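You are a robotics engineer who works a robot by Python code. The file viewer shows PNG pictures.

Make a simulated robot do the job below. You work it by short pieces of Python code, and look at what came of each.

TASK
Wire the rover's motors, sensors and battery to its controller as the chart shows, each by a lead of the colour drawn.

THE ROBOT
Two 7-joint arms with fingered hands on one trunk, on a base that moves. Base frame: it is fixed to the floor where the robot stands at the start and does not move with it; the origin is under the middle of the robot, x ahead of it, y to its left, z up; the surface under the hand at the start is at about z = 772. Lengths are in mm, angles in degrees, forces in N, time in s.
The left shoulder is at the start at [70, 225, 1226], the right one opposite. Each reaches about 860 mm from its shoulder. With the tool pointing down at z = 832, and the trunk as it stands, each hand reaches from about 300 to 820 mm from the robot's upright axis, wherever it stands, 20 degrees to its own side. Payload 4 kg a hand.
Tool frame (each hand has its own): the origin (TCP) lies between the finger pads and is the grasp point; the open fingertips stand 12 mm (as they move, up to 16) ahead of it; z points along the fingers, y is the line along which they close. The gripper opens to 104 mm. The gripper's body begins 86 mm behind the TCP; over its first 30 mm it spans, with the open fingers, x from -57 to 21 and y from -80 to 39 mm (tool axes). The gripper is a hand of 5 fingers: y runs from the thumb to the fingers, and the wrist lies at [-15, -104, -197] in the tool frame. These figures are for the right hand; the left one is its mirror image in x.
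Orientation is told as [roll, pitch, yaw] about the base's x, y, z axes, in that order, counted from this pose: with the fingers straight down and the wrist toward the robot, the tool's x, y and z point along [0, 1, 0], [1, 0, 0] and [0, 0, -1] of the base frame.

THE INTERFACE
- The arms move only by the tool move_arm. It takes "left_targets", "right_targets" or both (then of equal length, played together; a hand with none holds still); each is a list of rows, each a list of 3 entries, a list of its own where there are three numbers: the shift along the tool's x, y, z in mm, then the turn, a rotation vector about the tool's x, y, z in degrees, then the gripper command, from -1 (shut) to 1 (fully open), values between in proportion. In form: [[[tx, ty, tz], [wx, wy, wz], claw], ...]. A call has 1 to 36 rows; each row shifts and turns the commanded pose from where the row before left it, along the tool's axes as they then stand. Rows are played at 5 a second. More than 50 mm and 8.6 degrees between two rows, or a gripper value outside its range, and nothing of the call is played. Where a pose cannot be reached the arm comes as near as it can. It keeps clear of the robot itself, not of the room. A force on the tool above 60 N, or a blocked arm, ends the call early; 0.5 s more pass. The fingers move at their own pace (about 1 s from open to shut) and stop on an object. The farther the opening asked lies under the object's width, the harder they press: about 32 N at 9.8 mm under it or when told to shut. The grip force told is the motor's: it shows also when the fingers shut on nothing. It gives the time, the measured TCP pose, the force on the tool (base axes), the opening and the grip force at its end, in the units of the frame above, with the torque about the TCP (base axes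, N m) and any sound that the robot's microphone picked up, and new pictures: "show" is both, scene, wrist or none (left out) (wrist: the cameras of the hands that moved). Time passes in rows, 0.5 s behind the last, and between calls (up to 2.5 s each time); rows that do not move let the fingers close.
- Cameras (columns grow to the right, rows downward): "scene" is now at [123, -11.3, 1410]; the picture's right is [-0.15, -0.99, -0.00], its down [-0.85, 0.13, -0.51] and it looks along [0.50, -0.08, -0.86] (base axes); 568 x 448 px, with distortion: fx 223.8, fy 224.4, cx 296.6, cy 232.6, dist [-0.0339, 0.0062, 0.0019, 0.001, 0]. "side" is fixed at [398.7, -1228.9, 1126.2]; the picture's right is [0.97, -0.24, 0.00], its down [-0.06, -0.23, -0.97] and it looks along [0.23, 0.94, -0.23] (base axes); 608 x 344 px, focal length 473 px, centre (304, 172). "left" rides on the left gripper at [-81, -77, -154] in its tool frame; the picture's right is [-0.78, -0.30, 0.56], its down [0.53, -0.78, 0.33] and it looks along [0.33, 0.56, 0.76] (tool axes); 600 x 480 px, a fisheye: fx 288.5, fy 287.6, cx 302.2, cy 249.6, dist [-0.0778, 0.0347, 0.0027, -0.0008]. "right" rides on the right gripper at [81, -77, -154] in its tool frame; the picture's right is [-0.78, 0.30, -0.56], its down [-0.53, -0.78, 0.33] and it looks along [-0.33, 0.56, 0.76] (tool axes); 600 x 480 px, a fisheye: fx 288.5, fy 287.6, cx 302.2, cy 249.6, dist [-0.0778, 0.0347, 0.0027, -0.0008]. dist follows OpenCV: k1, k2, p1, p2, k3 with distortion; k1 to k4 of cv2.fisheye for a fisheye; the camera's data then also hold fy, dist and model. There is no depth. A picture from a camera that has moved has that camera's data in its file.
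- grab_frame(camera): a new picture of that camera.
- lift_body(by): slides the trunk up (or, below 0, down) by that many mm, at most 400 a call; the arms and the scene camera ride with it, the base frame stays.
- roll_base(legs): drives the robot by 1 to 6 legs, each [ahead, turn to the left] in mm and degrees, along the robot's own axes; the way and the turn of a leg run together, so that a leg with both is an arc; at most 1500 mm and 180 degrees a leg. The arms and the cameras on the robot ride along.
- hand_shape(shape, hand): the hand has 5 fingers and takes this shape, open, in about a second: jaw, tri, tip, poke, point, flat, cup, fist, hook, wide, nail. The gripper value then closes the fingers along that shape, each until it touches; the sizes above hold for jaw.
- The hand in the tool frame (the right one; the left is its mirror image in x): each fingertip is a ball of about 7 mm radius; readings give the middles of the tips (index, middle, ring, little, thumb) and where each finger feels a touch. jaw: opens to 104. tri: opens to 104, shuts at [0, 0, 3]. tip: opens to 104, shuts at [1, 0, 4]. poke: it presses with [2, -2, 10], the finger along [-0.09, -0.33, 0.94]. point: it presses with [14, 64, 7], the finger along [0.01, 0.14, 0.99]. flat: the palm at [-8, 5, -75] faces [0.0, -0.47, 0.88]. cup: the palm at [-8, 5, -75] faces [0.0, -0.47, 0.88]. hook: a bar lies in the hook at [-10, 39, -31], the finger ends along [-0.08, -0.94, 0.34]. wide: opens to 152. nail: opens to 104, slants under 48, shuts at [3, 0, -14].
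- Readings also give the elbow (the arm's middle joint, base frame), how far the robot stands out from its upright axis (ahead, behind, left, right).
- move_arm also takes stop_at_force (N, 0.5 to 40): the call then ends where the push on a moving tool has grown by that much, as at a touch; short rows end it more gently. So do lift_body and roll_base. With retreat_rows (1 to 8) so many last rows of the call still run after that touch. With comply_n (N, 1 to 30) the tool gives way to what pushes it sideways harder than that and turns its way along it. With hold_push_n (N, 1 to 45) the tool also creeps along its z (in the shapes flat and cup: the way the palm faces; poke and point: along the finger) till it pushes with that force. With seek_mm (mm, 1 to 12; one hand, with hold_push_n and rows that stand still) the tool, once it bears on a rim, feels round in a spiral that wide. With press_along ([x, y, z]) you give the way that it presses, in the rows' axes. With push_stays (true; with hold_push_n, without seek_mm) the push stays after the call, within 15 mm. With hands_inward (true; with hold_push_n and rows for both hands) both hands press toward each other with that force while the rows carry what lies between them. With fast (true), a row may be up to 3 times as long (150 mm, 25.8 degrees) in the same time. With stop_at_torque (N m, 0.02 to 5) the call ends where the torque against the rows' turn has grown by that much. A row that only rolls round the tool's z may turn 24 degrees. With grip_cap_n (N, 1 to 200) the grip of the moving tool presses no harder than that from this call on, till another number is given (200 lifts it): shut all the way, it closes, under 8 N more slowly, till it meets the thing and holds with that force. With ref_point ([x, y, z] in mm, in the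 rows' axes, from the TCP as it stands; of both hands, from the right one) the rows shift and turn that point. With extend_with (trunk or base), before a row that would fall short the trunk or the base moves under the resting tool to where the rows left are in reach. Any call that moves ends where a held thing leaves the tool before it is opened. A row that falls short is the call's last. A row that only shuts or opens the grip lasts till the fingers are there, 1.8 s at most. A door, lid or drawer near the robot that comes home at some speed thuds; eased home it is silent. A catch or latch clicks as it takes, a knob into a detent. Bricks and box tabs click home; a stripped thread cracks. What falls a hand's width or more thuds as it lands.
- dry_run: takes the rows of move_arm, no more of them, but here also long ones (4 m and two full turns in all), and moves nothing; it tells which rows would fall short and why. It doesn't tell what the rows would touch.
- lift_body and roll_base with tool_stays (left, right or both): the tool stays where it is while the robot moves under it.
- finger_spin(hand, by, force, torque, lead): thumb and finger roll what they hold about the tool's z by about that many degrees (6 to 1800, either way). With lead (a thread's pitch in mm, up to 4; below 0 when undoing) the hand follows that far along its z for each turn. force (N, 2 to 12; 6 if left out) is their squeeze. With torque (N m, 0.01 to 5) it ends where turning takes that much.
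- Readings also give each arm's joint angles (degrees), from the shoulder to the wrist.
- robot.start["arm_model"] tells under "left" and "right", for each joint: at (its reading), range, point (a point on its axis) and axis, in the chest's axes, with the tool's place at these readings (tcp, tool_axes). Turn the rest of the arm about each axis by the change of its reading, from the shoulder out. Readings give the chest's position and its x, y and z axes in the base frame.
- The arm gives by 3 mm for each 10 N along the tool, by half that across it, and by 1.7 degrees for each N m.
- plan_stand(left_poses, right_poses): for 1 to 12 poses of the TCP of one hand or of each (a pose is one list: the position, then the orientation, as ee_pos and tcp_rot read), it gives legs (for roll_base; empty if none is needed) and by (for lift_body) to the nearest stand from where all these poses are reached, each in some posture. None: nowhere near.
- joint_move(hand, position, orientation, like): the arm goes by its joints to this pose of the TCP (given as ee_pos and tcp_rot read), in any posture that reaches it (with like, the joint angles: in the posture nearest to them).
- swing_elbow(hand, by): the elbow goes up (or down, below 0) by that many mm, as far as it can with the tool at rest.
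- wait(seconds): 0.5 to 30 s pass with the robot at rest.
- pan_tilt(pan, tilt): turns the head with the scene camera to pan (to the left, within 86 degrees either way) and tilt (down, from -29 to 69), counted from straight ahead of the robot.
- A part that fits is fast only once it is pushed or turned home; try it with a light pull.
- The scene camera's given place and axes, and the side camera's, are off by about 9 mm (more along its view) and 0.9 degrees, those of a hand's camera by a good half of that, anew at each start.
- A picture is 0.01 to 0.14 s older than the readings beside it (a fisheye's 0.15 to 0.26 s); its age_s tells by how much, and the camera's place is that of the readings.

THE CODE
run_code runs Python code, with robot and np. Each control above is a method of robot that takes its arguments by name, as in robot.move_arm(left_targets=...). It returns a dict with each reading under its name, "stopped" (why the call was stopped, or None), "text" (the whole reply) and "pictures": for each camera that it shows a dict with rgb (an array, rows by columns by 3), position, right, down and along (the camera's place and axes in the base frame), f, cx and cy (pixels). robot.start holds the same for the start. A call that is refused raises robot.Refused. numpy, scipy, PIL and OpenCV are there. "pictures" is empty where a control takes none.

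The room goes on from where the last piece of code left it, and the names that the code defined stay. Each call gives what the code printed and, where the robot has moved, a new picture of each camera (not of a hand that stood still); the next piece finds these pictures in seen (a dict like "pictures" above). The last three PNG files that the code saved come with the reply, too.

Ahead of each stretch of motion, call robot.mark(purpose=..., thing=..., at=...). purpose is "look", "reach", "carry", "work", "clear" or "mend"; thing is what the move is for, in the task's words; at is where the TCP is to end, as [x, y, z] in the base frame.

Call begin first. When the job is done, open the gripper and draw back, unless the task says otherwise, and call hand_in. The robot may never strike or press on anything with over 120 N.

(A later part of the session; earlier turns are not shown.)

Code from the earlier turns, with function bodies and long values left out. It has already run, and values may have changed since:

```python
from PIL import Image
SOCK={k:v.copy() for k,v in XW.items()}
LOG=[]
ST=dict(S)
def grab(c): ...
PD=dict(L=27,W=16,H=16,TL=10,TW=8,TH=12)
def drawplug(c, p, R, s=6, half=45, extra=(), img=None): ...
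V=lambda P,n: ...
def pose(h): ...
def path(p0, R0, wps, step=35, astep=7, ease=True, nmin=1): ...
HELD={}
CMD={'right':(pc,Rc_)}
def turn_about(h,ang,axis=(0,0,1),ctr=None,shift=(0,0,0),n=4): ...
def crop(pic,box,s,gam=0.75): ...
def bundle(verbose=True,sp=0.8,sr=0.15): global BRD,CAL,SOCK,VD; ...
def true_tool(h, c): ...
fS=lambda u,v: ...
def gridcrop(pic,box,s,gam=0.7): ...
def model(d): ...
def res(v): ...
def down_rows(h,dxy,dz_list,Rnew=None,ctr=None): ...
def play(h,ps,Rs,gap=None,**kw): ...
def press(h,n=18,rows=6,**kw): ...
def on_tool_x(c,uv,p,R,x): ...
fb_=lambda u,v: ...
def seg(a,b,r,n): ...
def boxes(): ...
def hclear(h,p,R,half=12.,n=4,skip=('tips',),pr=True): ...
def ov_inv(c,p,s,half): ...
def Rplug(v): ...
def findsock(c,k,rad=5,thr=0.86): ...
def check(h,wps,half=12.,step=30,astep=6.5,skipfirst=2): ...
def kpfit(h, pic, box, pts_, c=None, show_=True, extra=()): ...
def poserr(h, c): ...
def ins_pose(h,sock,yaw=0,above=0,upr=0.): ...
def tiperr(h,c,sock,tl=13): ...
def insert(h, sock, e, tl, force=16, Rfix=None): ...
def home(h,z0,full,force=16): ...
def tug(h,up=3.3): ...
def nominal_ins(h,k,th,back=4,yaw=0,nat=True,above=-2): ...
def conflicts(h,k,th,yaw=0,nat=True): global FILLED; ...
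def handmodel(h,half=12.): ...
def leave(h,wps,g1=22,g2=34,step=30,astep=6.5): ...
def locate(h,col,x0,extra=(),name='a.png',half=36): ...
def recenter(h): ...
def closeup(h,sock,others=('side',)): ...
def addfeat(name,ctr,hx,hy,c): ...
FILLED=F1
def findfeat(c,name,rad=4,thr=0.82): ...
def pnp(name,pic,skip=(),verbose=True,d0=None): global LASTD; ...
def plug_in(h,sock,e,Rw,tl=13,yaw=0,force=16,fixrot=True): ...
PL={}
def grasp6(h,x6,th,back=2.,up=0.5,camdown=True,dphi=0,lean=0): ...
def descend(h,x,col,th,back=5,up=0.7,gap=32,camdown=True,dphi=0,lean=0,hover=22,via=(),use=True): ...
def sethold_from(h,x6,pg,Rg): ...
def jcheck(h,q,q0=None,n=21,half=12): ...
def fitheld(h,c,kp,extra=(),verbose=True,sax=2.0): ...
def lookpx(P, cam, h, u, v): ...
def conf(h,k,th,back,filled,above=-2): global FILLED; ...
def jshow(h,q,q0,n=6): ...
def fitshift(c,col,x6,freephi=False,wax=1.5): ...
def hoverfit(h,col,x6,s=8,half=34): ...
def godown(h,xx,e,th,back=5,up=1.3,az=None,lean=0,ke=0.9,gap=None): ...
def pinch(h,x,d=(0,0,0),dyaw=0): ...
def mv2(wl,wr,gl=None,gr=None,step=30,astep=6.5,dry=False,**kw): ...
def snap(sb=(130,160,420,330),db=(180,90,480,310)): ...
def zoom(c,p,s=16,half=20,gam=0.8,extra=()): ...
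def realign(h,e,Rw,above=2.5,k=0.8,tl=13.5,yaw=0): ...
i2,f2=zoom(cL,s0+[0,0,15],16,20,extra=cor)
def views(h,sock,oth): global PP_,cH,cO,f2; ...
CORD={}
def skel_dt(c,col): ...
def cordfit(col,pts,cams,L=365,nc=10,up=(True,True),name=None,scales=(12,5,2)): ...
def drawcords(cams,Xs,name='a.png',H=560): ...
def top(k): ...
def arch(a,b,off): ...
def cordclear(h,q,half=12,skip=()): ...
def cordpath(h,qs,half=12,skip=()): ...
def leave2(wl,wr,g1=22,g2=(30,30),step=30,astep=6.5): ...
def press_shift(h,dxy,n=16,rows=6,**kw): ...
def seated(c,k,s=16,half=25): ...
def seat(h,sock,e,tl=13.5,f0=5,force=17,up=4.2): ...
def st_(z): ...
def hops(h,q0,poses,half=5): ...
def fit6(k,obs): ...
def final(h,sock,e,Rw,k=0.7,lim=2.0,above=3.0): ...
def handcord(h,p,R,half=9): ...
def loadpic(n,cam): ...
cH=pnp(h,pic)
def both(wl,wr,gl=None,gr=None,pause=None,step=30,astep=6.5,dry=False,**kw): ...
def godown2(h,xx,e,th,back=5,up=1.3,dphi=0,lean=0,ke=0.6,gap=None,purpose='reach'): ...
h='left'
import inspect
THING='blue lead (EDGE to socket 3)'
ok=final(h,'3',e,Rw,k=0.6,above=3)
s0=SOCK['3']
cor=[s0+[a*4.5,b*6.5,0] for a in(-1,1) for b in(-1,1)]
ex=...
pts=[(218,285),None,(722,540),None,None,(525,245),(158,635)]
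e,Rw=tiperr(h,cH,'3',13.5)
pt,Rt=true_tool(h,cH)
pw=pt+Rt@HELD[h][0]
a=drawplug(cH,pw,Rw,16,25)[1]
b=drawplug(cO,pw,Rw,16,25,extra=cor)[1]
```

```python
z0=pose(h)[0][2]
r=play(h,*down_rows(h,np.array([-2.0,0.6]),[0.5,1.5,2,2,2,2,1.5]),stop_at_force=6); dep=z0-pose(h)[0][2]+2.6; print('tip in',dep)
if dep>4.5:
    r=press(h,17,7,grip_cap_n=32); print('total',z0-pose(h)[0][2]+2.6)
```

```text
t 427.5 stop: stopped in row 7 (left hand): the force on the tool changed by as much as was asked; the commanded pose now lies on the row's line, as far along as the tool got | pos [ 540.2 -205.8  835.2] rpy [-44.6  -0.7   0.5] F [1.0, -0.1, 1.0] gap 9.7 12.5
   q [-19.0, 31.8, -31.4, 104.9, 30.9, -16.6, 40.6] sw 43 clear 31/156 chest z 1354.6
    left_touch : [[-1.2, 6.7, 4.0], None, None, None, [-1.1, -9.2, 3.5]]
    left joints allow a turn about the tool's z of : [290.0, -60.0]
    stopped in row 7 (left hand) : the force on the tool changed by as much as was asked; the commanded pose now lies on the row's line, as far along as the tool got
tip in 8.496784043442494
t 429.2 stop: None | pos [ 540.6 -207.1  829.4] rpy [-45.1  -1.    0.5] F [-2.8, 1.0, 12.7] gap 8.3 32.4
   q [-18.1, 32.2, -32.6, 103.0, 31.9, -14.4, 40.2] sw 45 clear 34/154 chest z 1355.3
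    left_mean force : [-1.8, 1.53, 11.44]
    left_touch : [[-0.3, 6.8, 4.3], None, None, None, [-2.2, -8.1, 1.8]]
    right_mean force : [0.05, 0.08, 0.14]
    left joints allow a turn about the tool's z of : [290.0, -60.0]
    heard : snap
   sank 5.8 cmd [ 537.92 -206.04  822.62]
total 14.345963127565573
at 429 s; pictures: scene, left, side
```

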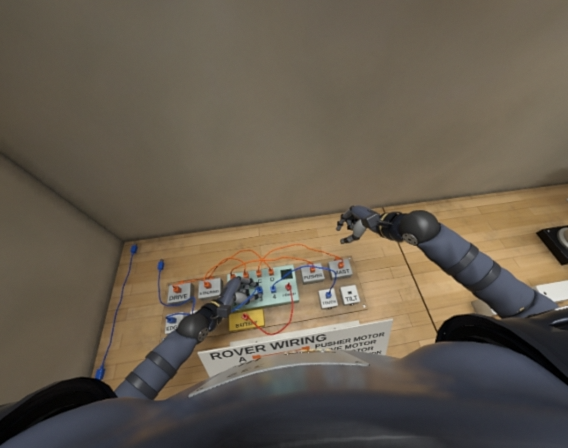

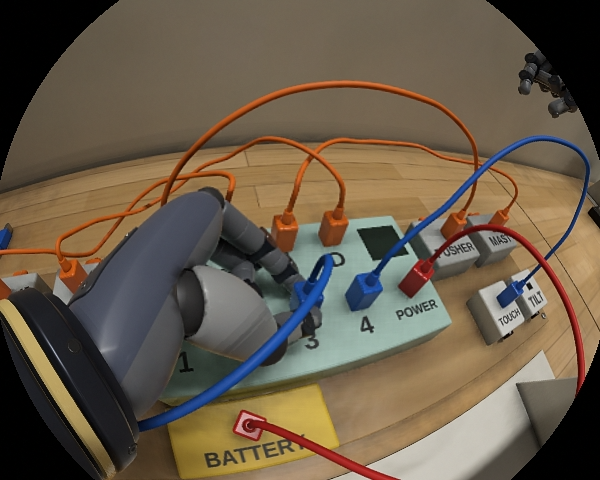

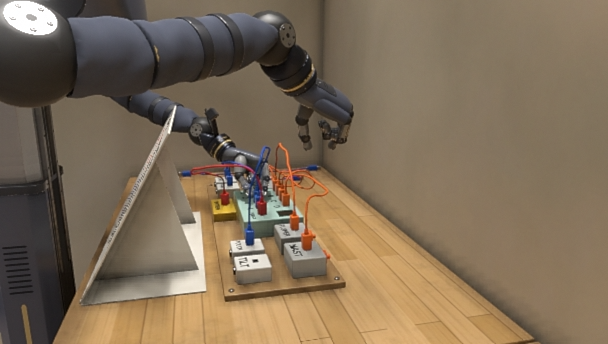

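```python
r=tug(h,4.2); 
if r['left_ft_force'][2]<-3: FILLED.add('3')
print(FILLED)
P={k:grab(k) for k in ['scene','side','left','right']}
print(type(P['scene']))
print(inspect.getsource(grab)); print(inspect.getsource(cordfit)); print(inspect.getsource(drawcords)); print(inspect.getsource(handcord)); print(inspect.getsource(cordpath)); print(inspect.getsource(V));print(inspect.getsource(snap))
```

```text
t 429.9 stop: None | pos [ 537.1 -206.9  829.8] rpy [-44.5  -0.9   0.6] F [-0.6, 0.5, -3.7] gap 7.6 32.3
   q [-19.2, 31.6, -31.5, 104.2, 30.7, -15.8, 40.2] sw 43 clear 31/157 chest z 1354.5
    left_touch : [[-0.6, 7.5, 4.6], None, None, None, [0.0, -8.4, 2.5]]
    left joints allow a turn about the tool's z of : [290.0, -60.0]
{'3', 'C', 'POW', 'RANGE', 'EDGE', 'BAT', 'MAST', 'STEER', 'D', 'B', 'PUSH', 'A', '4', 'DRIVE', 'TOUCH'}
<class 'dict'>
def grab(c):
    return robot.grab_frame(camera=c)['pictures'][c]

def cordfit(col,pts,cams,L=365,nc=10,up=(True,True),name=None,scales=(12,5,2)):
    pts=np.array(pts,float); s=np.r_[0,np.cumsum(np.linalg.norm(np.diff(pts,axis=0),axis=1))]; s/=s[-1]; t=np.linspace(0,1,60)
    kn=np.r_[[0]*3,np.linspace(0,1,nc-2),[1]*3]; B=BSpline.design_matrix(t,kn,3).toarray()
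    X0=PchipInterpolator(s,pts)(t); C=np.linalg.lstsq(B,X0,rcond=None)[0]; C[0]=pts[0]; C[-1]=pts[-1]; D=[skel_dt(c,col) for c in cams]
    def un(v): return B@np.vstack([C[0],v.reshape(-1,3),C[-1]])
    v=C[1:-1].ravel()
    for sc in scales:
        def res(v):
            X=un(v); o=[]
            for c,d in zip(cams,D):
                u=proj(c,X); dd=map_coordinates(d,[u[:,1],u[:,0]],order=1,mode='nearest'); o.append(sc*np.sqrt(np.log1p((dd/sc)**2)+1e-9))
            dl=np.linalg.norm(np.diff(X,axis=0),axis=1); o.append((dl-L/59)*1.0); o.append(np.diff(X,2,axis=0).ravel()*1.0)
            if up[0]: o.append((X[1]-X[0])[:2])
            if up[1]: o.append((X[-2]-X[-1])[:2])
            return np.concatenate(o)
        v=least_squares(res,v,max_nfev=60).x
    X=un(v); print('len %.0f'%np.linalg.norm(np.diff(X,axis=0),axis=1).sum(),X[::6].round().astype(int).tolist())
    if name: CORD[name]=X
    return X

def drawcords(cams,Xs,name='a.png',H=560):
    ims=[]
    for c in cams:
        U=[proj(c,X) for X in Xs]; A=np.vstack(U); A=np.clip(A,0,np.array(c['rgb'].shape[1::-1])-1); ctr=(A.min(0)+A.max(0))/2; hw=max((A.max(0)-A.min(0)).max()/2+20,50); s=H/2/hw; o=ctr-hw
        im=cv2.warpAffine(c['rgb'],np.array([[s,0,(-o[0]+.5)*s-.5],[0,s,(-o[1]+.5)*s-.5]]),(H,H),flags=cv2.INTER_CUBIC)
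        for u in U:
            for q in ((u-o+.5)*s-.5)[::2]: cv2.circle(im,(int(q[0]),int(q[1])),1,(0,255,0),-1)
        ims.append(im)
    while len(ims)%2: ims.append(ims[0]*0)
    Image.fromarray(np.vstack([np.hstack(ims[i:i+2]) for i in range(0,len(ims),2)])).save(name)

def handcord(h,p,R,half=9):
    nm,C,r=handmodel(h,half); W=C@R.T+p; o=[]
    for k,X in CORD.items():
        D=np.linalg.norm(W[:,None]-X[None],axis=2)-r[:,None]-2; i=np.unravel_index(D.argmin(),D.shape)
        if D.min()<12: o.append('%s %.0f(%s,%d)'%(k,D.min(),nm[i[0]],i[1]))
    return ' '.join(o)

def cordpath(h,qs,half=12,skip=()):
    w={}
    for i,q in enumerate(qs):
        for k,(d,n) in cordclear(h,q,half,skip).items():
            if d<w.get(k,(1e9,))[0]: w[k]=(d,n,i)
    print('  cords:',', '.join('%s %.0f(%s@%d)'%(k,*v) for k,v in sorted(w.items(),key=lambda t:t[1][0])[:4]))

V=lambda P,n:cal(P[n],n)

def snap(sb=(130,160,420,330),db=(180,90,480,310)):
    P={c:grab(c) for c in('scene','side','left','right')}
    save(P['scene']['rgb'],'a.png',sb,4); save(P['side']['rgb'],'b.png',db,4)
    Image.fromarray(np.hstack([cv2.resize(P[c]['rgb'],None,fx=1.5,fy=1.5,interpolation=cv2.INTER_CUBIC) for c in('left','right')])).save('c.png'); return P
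at 430 s; pictures: scene, side
```

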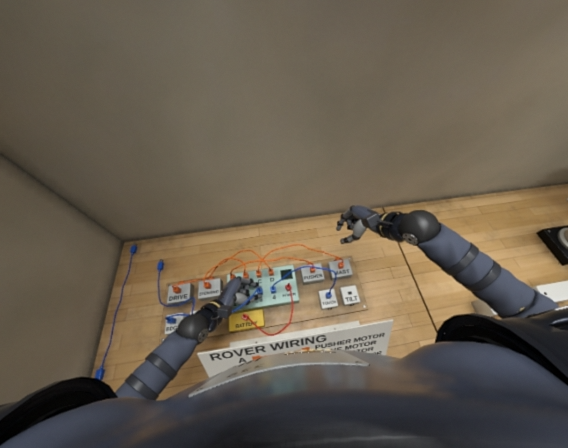

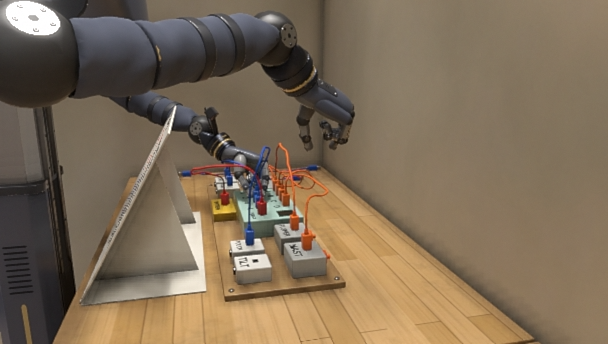

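```python
P=snap((130,220,330,380),(170,90,340,230))
```

```text
at 430 s; pictures: a.png, b.png, c.png
```

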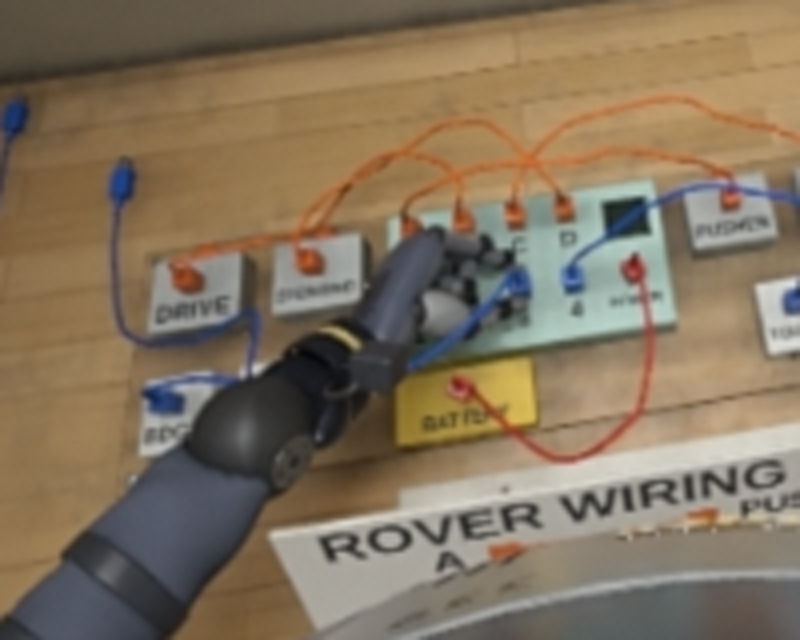

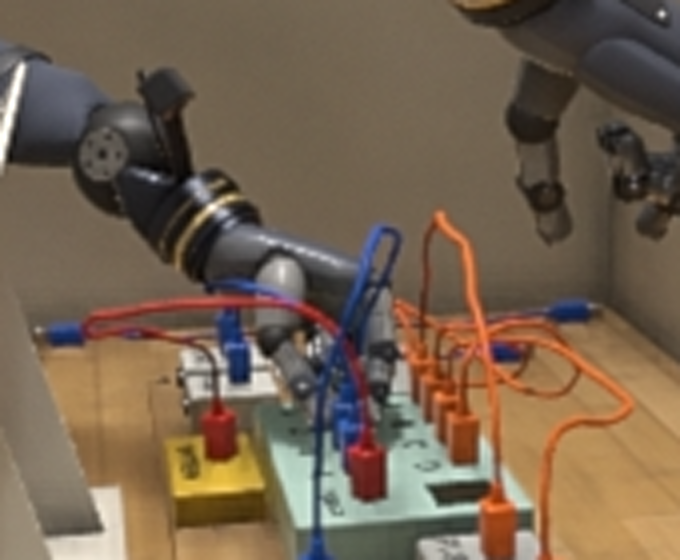

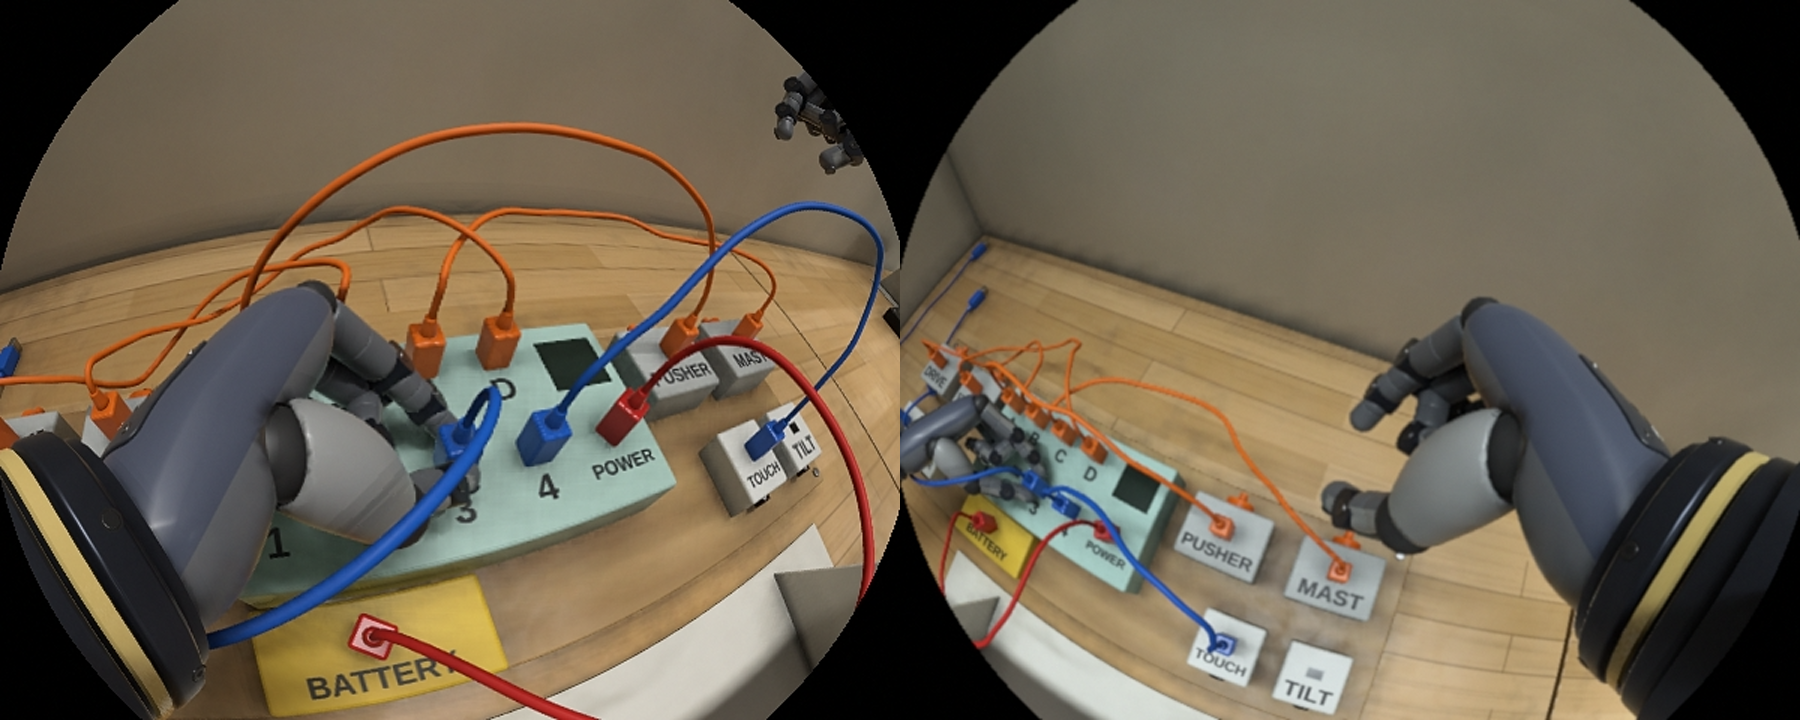

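```python
cams=[V(P,'scene'),V(P,'side'),pnp('left',P['left']),pnp('right',P['right'])]
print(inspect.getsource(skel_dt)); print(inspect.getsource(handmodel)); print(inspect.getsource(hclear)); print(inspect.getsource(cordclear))
print({k:v.round().tolist() for k,v in SOCK.items()})
print({k:X[::10].round().astype(int).tolist() for k,X in CORD.items()})
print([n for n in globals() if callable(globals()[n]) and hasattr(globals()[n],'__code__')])
```

```text
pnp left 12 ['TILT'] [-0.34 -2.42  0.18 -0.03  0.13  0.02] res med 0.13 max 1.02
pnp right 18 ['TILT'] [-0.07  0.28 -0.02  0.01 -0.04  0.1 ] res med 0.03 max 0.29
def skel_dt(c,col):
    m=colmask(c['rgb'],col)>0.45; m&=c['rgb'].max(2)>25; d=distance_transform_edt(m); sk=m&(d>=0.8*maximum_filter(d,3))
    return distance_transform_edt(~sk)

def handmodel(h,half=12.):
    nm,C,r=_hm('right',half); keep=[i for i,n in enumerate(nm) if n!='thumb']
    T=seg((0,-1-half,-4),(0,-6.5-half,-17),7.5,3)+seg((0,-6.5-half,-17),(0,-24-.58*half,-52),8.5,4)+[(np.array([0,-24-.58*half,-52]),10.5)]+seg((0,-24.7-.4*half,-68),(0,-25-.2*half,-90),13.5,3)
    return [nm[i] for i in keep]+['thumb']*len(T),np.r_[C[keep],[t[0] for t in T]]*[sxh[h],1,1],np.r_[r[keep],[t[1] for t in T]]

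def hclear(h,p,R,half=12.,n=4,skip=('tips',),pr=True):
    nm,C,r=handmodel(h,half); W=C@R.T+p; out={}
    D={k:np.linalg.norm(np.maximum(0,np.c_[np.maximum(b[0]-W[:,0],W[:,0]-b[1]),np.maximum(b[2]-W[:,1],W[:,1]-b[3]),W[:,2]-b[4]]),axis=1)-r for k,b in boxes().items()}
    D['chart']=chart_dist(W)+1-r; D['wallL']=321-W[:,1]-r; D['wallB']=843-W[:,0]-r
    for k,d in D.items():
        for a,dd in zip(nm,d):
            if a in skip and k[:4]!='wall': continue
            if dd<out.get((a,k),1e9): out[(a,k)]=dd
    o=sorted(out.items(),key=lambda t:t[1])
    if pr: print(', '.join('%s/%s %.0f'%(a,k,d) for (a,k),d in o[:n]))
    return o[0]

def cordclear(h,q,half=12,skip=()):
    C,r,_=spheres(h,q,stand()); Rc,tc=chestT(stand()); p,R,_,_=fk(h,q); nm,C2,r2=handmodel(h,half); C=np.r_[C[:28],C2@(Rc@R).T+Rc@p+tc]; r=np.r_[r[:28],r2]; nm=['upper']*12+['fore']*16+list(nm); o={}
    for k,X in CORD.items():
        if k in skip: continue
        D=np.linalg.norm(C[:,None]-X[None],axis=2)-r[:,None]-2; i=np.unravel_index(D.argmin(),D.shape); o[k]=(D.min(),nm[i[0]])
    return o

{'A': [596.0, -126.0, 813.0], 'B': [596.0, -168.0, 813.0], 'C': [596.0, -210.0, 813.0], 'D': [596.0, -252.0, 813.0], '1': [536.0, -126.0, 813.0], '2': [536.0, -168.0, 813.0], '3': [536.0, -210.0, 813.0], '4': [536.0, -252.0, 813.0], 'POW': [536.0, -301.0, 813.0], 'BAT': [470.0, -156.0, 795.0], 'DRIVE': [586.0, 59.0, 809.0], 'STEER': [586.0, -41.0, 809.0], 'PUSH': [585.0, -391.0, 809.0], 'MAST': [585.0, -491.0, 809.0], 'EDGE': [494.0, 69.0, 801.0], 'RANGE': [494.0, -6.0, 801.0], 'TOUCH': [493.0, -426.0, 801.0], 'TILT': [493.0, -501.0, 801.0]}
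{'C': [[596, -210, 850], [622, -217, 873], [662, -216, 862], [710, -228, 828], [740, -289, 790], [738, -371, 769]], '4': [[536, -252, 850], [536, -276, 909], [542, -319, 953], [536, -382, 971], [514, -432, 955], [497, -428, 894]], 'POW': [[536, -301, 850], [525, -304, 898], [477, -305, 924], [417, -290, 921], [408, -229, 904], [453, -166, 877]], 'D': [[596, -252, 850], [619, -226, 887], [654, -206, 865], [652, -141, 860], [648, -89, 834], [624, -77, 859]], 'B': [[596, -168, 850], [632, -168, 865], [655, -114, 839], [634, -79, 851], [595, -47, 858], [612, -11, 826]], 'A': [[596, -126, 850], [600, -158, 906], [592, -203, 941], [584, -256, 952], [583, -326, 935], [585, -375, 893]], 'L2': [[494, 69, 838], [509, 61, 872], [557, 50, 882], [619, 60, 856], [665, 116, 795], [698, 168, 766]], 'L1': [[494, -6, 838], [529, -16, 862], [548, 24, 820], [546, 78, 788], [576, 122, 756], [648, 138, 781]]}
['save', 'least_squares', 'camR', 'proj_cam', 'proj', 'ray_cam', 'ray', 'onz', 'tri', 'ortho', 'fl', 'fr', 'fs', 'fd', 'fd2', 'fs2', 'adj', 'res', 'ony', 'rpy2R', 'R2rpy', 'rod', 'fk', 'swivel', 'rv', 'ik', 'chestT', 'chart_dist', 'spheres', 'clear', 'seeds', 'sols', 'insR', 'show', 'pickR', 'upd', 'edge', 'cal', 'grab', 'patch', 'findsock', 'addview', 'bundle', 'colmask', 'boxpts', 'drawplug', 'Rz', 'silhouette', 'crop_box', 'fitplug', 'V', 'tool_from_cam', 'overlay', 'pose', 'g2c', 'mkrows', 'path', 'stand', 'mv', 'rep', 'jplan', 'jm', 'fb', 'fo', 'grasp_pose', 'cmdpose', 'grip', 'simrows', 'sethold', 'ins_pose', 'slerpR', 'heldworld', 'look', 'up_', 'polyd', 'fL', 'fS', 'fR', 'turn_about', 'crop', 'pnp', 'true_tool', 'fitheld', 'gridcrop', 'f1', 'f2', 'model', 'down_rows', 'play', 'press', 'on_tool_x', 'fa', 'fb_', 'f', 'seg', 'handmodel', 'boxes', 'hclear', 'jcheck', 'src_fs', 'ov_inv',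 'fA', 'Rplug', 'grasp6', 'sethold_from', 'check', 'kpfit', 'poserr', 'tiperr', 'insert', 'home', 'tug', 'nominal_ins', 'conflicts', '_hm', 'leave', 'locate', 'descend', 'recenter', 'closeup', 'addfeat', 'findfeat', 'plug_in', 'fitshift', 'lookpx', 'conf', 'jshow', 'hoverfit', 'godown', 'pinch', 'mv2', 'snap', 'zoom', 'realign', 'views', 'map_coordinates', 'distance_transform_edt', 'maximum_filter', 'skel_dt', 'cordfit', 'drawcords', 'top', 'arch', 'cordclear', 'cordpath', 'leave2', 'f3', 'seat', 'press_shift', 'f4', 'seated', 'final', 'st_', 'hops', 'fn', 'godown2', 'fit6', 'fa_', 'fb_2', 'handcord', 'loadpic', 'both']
at 430 s; pictures: none, as the robot has not moved
```

```python
X=cordfit('blue',[(536,-210,850),(530,-203,875),(505,-175,890),(478,-125,890),(475,-60,875),(490,10,868),(494,55,862),(494,69,838)],cams,name='L2',scales=(6,3,2))
drawcords(cams,[X],'a.png',H=600)
p,R=CMD[h]; print(handcord(h,p,R,9))
```

```text
len 374 [[536, -210, 850], [526, -209, 886], [503, -193, 902], [484, -166, 902], [472, -134, 895], [481, -99, 891], [501, -72, 881], [517, -49, 864], [521, -10, 859], [506, 38, 854]]
L2 -8(palm,32)
at 430 s; pictures: a.png
```

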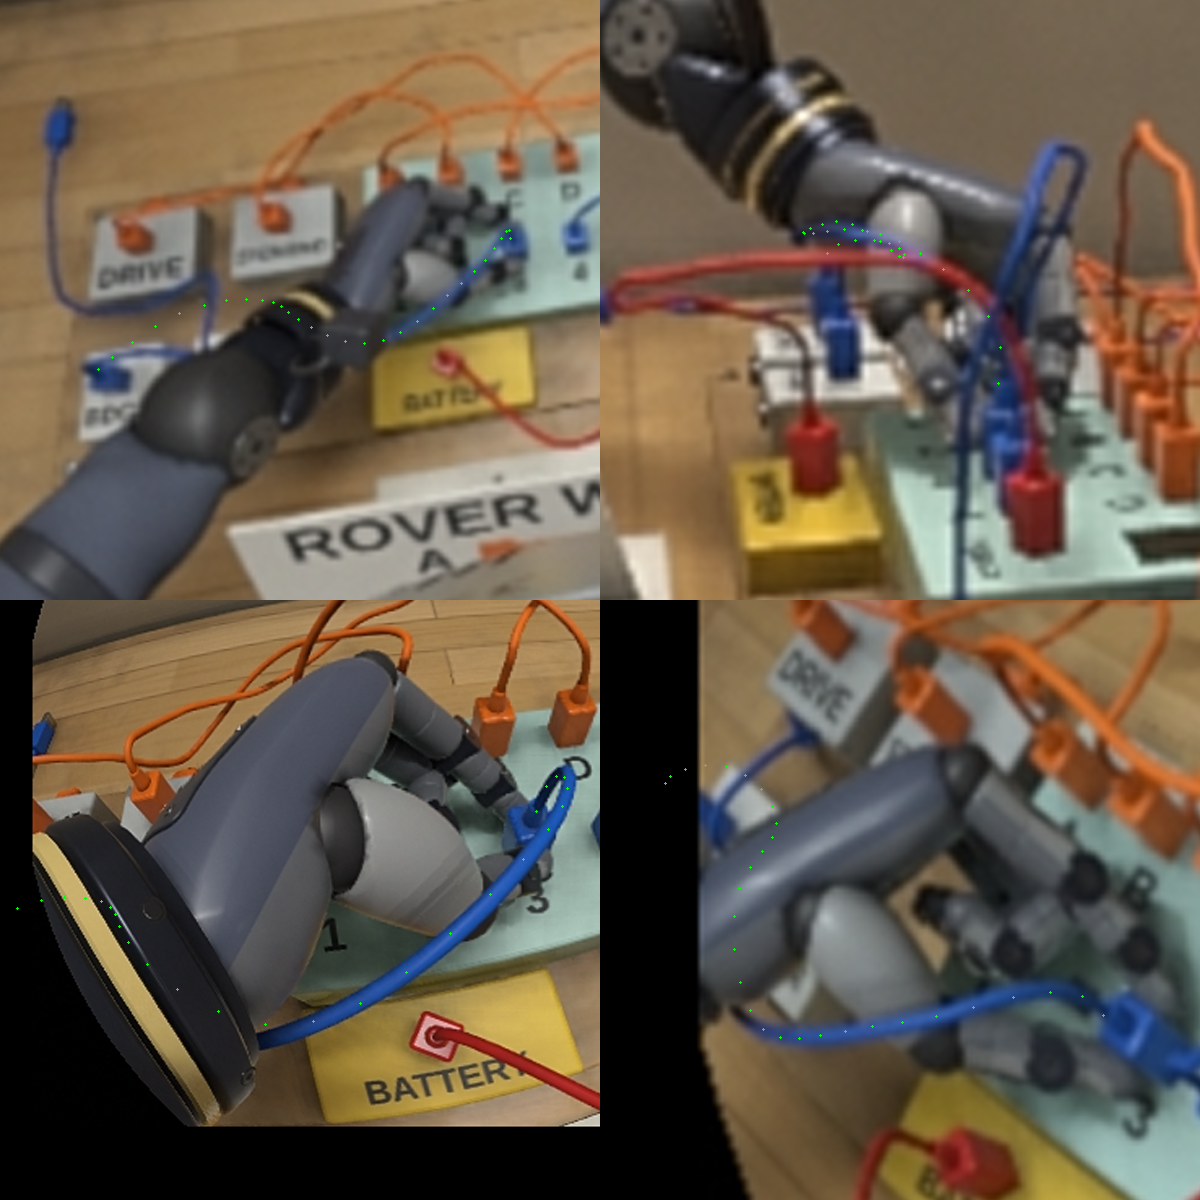

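```python
p,R=CMD[h]; print(p)
for wp in [[(p+[3,22,22],R),(p+[6,55,62],R),(p+[8,80,125],R)],[(p+[3,25,20],R),(p+[10,60,55],R),(p+[14,90,120],R)]]:
    ps,Rs=path(p,R,wp,15,6.5)
    for a,b in zip(ps,Rs): print(a.round(),handcord(h,a,b,11),hclear(h,a,b,11,pr=False))
    o=check(h,wp)
```

```text
[ 537.92 -206.04  833.59]
[ 539. -201.  839.] L2 -5(palm,32) (('thumb', '3plug'), np.float64(-2.585283825104801))
[ 540. -191.  848.] L2 6(palm,33) (('thumb', '3plug'), np.float64(10.604684576777931))
[ 541. -181.  858.]  (('thumb', '3relief'), np.float64(22.42117305748789))
[ 542. -172.  868.]  (('ring', 'Arelief'), np.float64(27.41185111902545))
[ 543. -163.  879.]  (('ring', 'Arelief'), np.float64(33.798257884750676))
[ 544. -155.  890.]  (('ring', 'Arelief'), np.float64(43.26312527953032))
[ 544. -148.  902.]  (('ring', 'Arelief'), np.float64(54.75558072851955))
[ 545. -142.  914.]  (('ring', 'Arelief'), np.float64(67.14468070632508))
[ 545. -136.  926.]  (('index', 'Arelief'), np.float64(78.37483233643))
[ 546. -131.  939.]  (('flange', 'chart'), np.float64(87.26874242970835))
[ 546. -127.  953.]  (('flange', 'chart'), np.float64(91.39150264245953))
[ 546. -126.  959.]  (('flange', 'chart'), np.float64(93.57597268868257))
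n 7 ok True end [-27.  52. -16. 127.  40. -25.  51.] sw 56 clear min [38. 64.] end [93. 64.] maxstep 4.0 min|j6| 18.0
every row is in reach
hand min (('ring', 'Arelief'), np.float64(34.82263560267839)) row 2 of 7
other arm 320
[ 539. -200.  838.] L2 -5(palm,32) (('thumb', '3plug'), np.float64(-2.0638001106284207))
[ 540. -189.  847.] L2 5(palm,34) (('thumb', '3plug'), np.float64(11.286084590880343))
[ 541. -178.  856.]  (('middle', 'Brelief'), np.float64(22.9242900933433))
[ 543. -168.  865.]  (('ring', 'Arelief'), np.float64(24.53300269366548))
[ 546. -158.  875.]  (('ring', 'Arelief'), np.float64(29.820754814670458))
[ 547. -149.  885.]  (('ring', 'Arelief'), np.float64(39.36545487804441))
[ 549. -141.  897.]  (('index', 'Arelief'), np.float64(50.171306567496586))
[ 550. -134.  909.]  (('index', 'Arelief'), np.float64(60.19637913771706))
[ 551. -127.  921.]  (('index', 'Arelief'), np.float64(71.54898344127228))
[ 551. -122.  934.]  (('little', 'STEERrelief'), np.float64(83.10069206043492))
[ 552. -118.  947.]  (('little', 'STEERrelief'), np.float64(95.17498724399228))
[ 552. -116.  954.]  (('little', 'STEERrelief'), np.float64(100.92669855067561))
n 7 ok True end [-26.  54. -17. 125.  43. -22.  50.] sw 58 clear min [39. 56.] end [103.  56.] maxstep 4.0 min|j6| 18.0
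every row is in reach
hand min (('ring', 'Arelief'), np.float64(30.817795710925104)) row 2 of 7
other arm 322
at 430 s; pictures: scene, side
```

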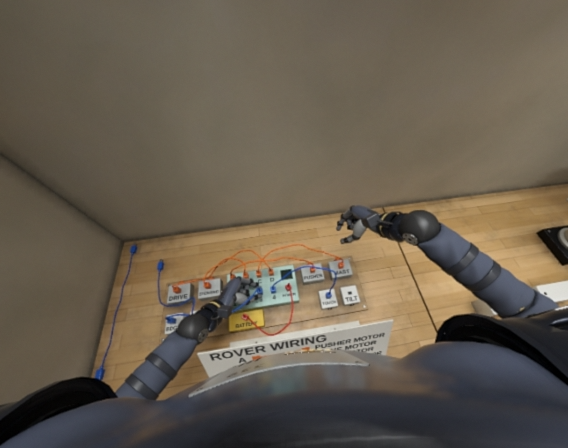

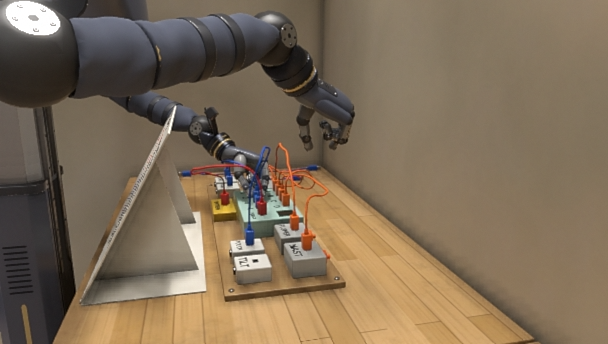

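```python
p,R=CMD[h]; wp=[(p+[3,22,22],R),(p+[6,55,62],R),(p+[8,78,112],R)]
robot.mark(purpose='clear',thing=THING,at=[float(x) for x in wp[-1][0]])
r=leave(h,wp,g1=22,g2=26)
P=snap((90,200,330,390),(170,90,340,230))
```

```text
t 433.1 stop: None | pos [ 545.6 -129.1  944.1] rpy [-44.6  -0.9   0.6] F [-0.2, 0.1, 0.3] gap 26.3 0.1
   q [-27.0, 50.7, -18.1, 124.3, 39.6, -21.8, 48.5] sw 55 clear 86/70 chest z 1354.7
    left joints allow a turn about the tool's z of : [310.0, -90.0]
at 433 s; pictures: scene, left, side, a.png, b.png, c.png
```

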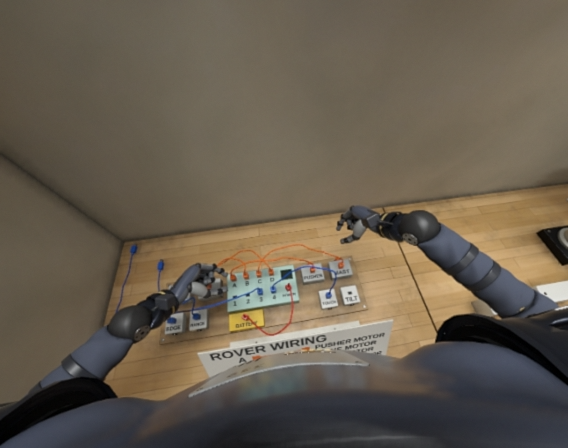

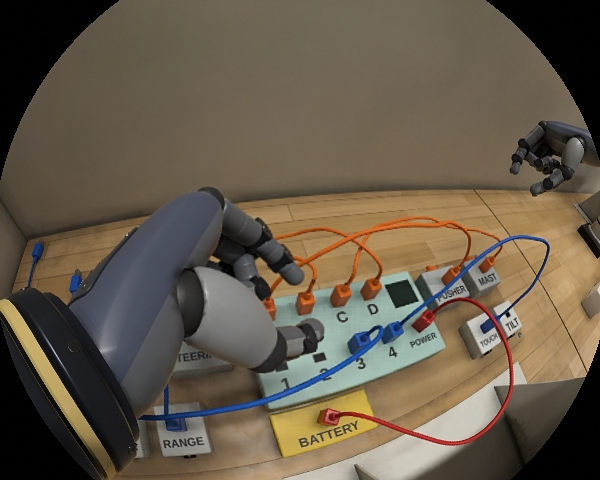

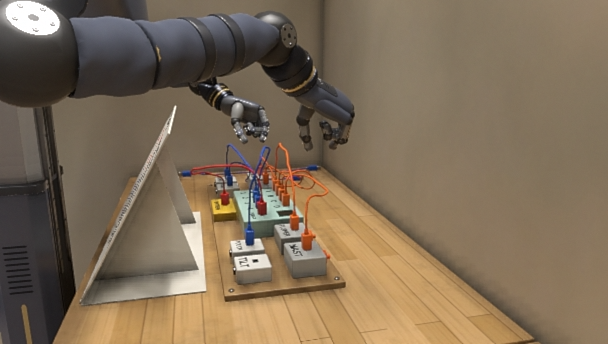

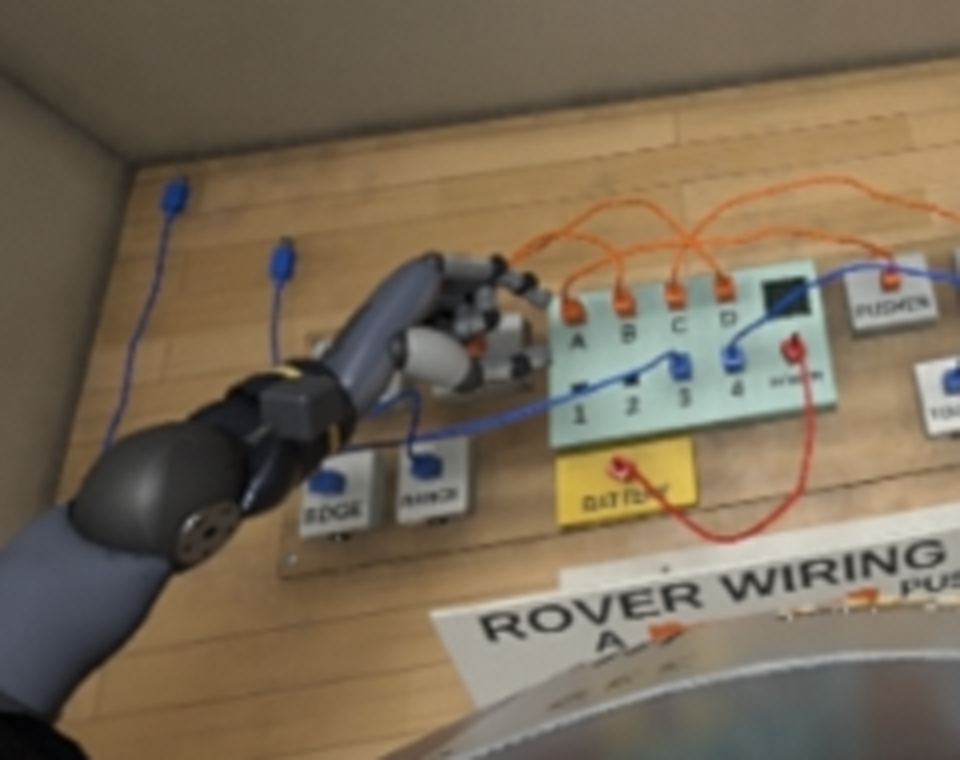

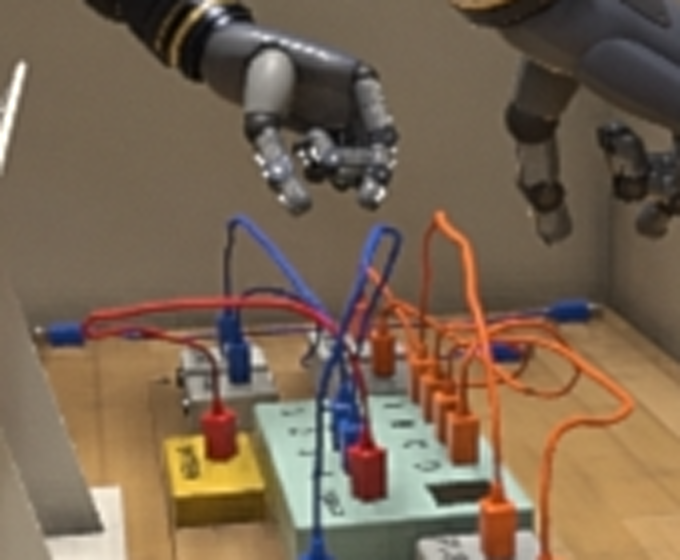

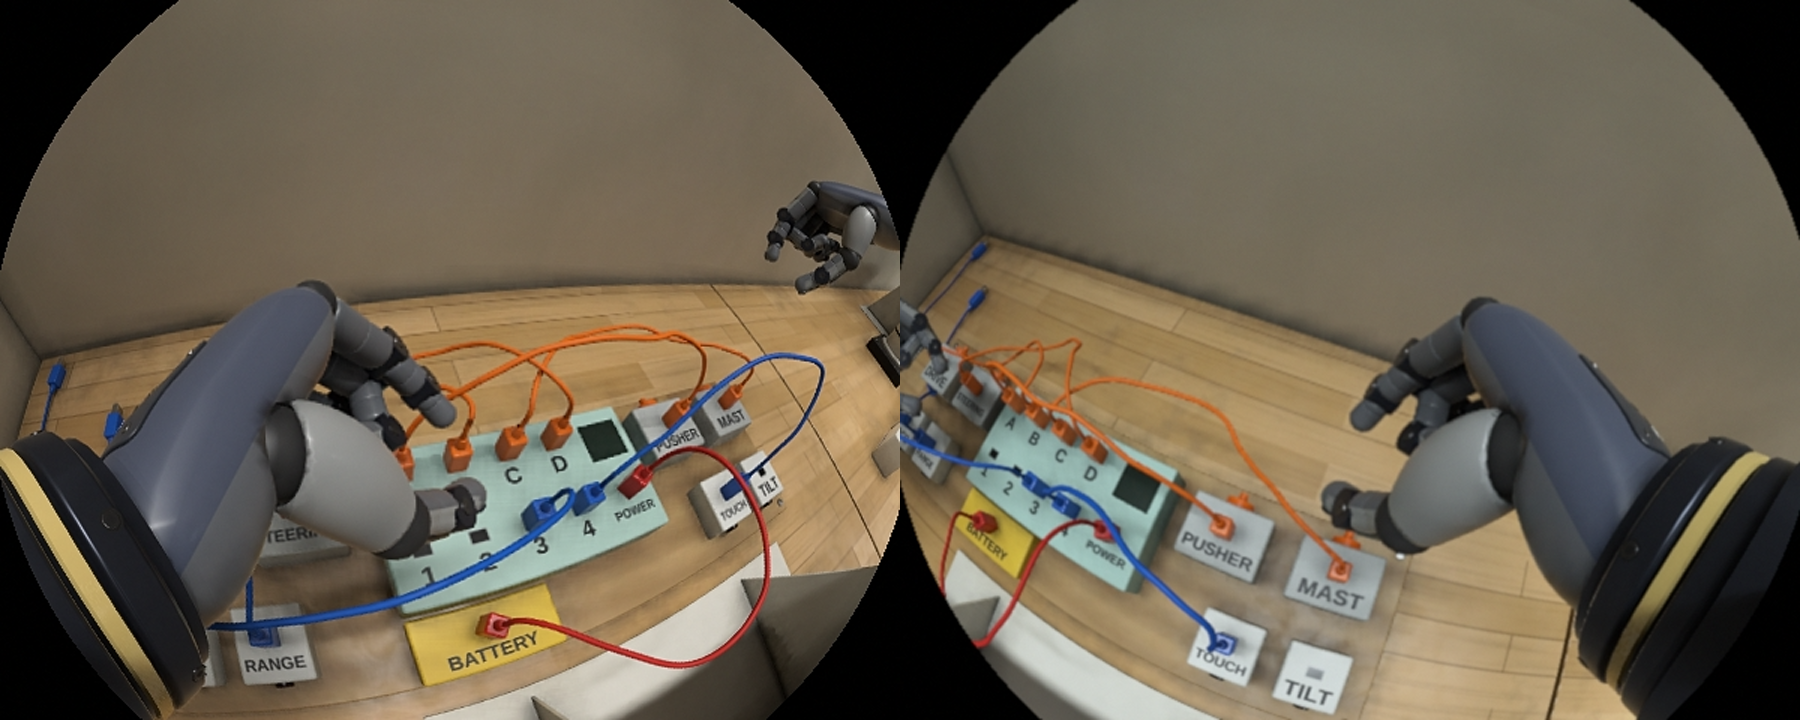

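```python
cams=[V(P,'scene'),V(P,'side'),pnp('left',P['left']),pnp('right',P['right'])]
X=cordfit('blue',[(536,-210,850),(530,-203,878),(512,-165,905),(497,-100,920),(490,-30,920),(490,30,900),(494,62,870),(494,69,838)],cams,name='L2',scales=(8,4,2))
drawcords(cams,[X,CORD['L1']],'a.png',H=600)
print({k:np.round(v,1) for k,v in PL.items()})
```

```text
pnp left 17 ['2'] [ 0.23 -0.26  1.85 -0.07  0.05  0.11] res med 0.05 max 0.55
pnp right 22 ['1', 'TILT'] [ 0.06  0.18 -0.43  0.   -0.04  0.1 ] res med 0.05 max 1.55
len 383 [[536, -210, 850], [527, -198, 881], [511, -172, 907], [500, -145, 925], [492, -113, 927], [490, -76, 924], [491, -44, 908], [494, -23, 873], [495, -7, 836], [494, 34, 823]]
{'L1n': array([290.3, 155.2, 768.6, 177.8]), 'L2n': array([322.1, 211.6, 768.6, 176.3]), 'L4n': array([380.5, 292.7, 768.6, 176.2]), 'L3n': array([268.1, 249.2, 768.6, 190. ]), 'L1f': array([707.8, 156.1, 768.6,  -1.3]), 'L2f': array([757.1, 199.6, 768.6,  21.6]), 'L3f': array([708.6, 245.3, 768.6,  79. ]), 'L4f': array([798.1, 271.8, 768.6,  -1.6]), 'O1l': array([762.6,  57.8, 768.6,  88.8]), 'O2l': array([736.9, -45.6, 768.6,  89.6]), 'O3l': array([ 811.8, -234. ,  768.6,   85.6]), 'O1r': array([ 759.5, -358.8,  768.6,  -90.4]), 'O2r': array([ 750.3, -461.3,  768.6,  -86. ]), 'O3r': array([ 795.8, -649.1,  768.6,  -87.9]), 'Cm': array([ 731.7, -415.3,  768.6, -104. ])}
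at 433 s; pictures: a.png
```

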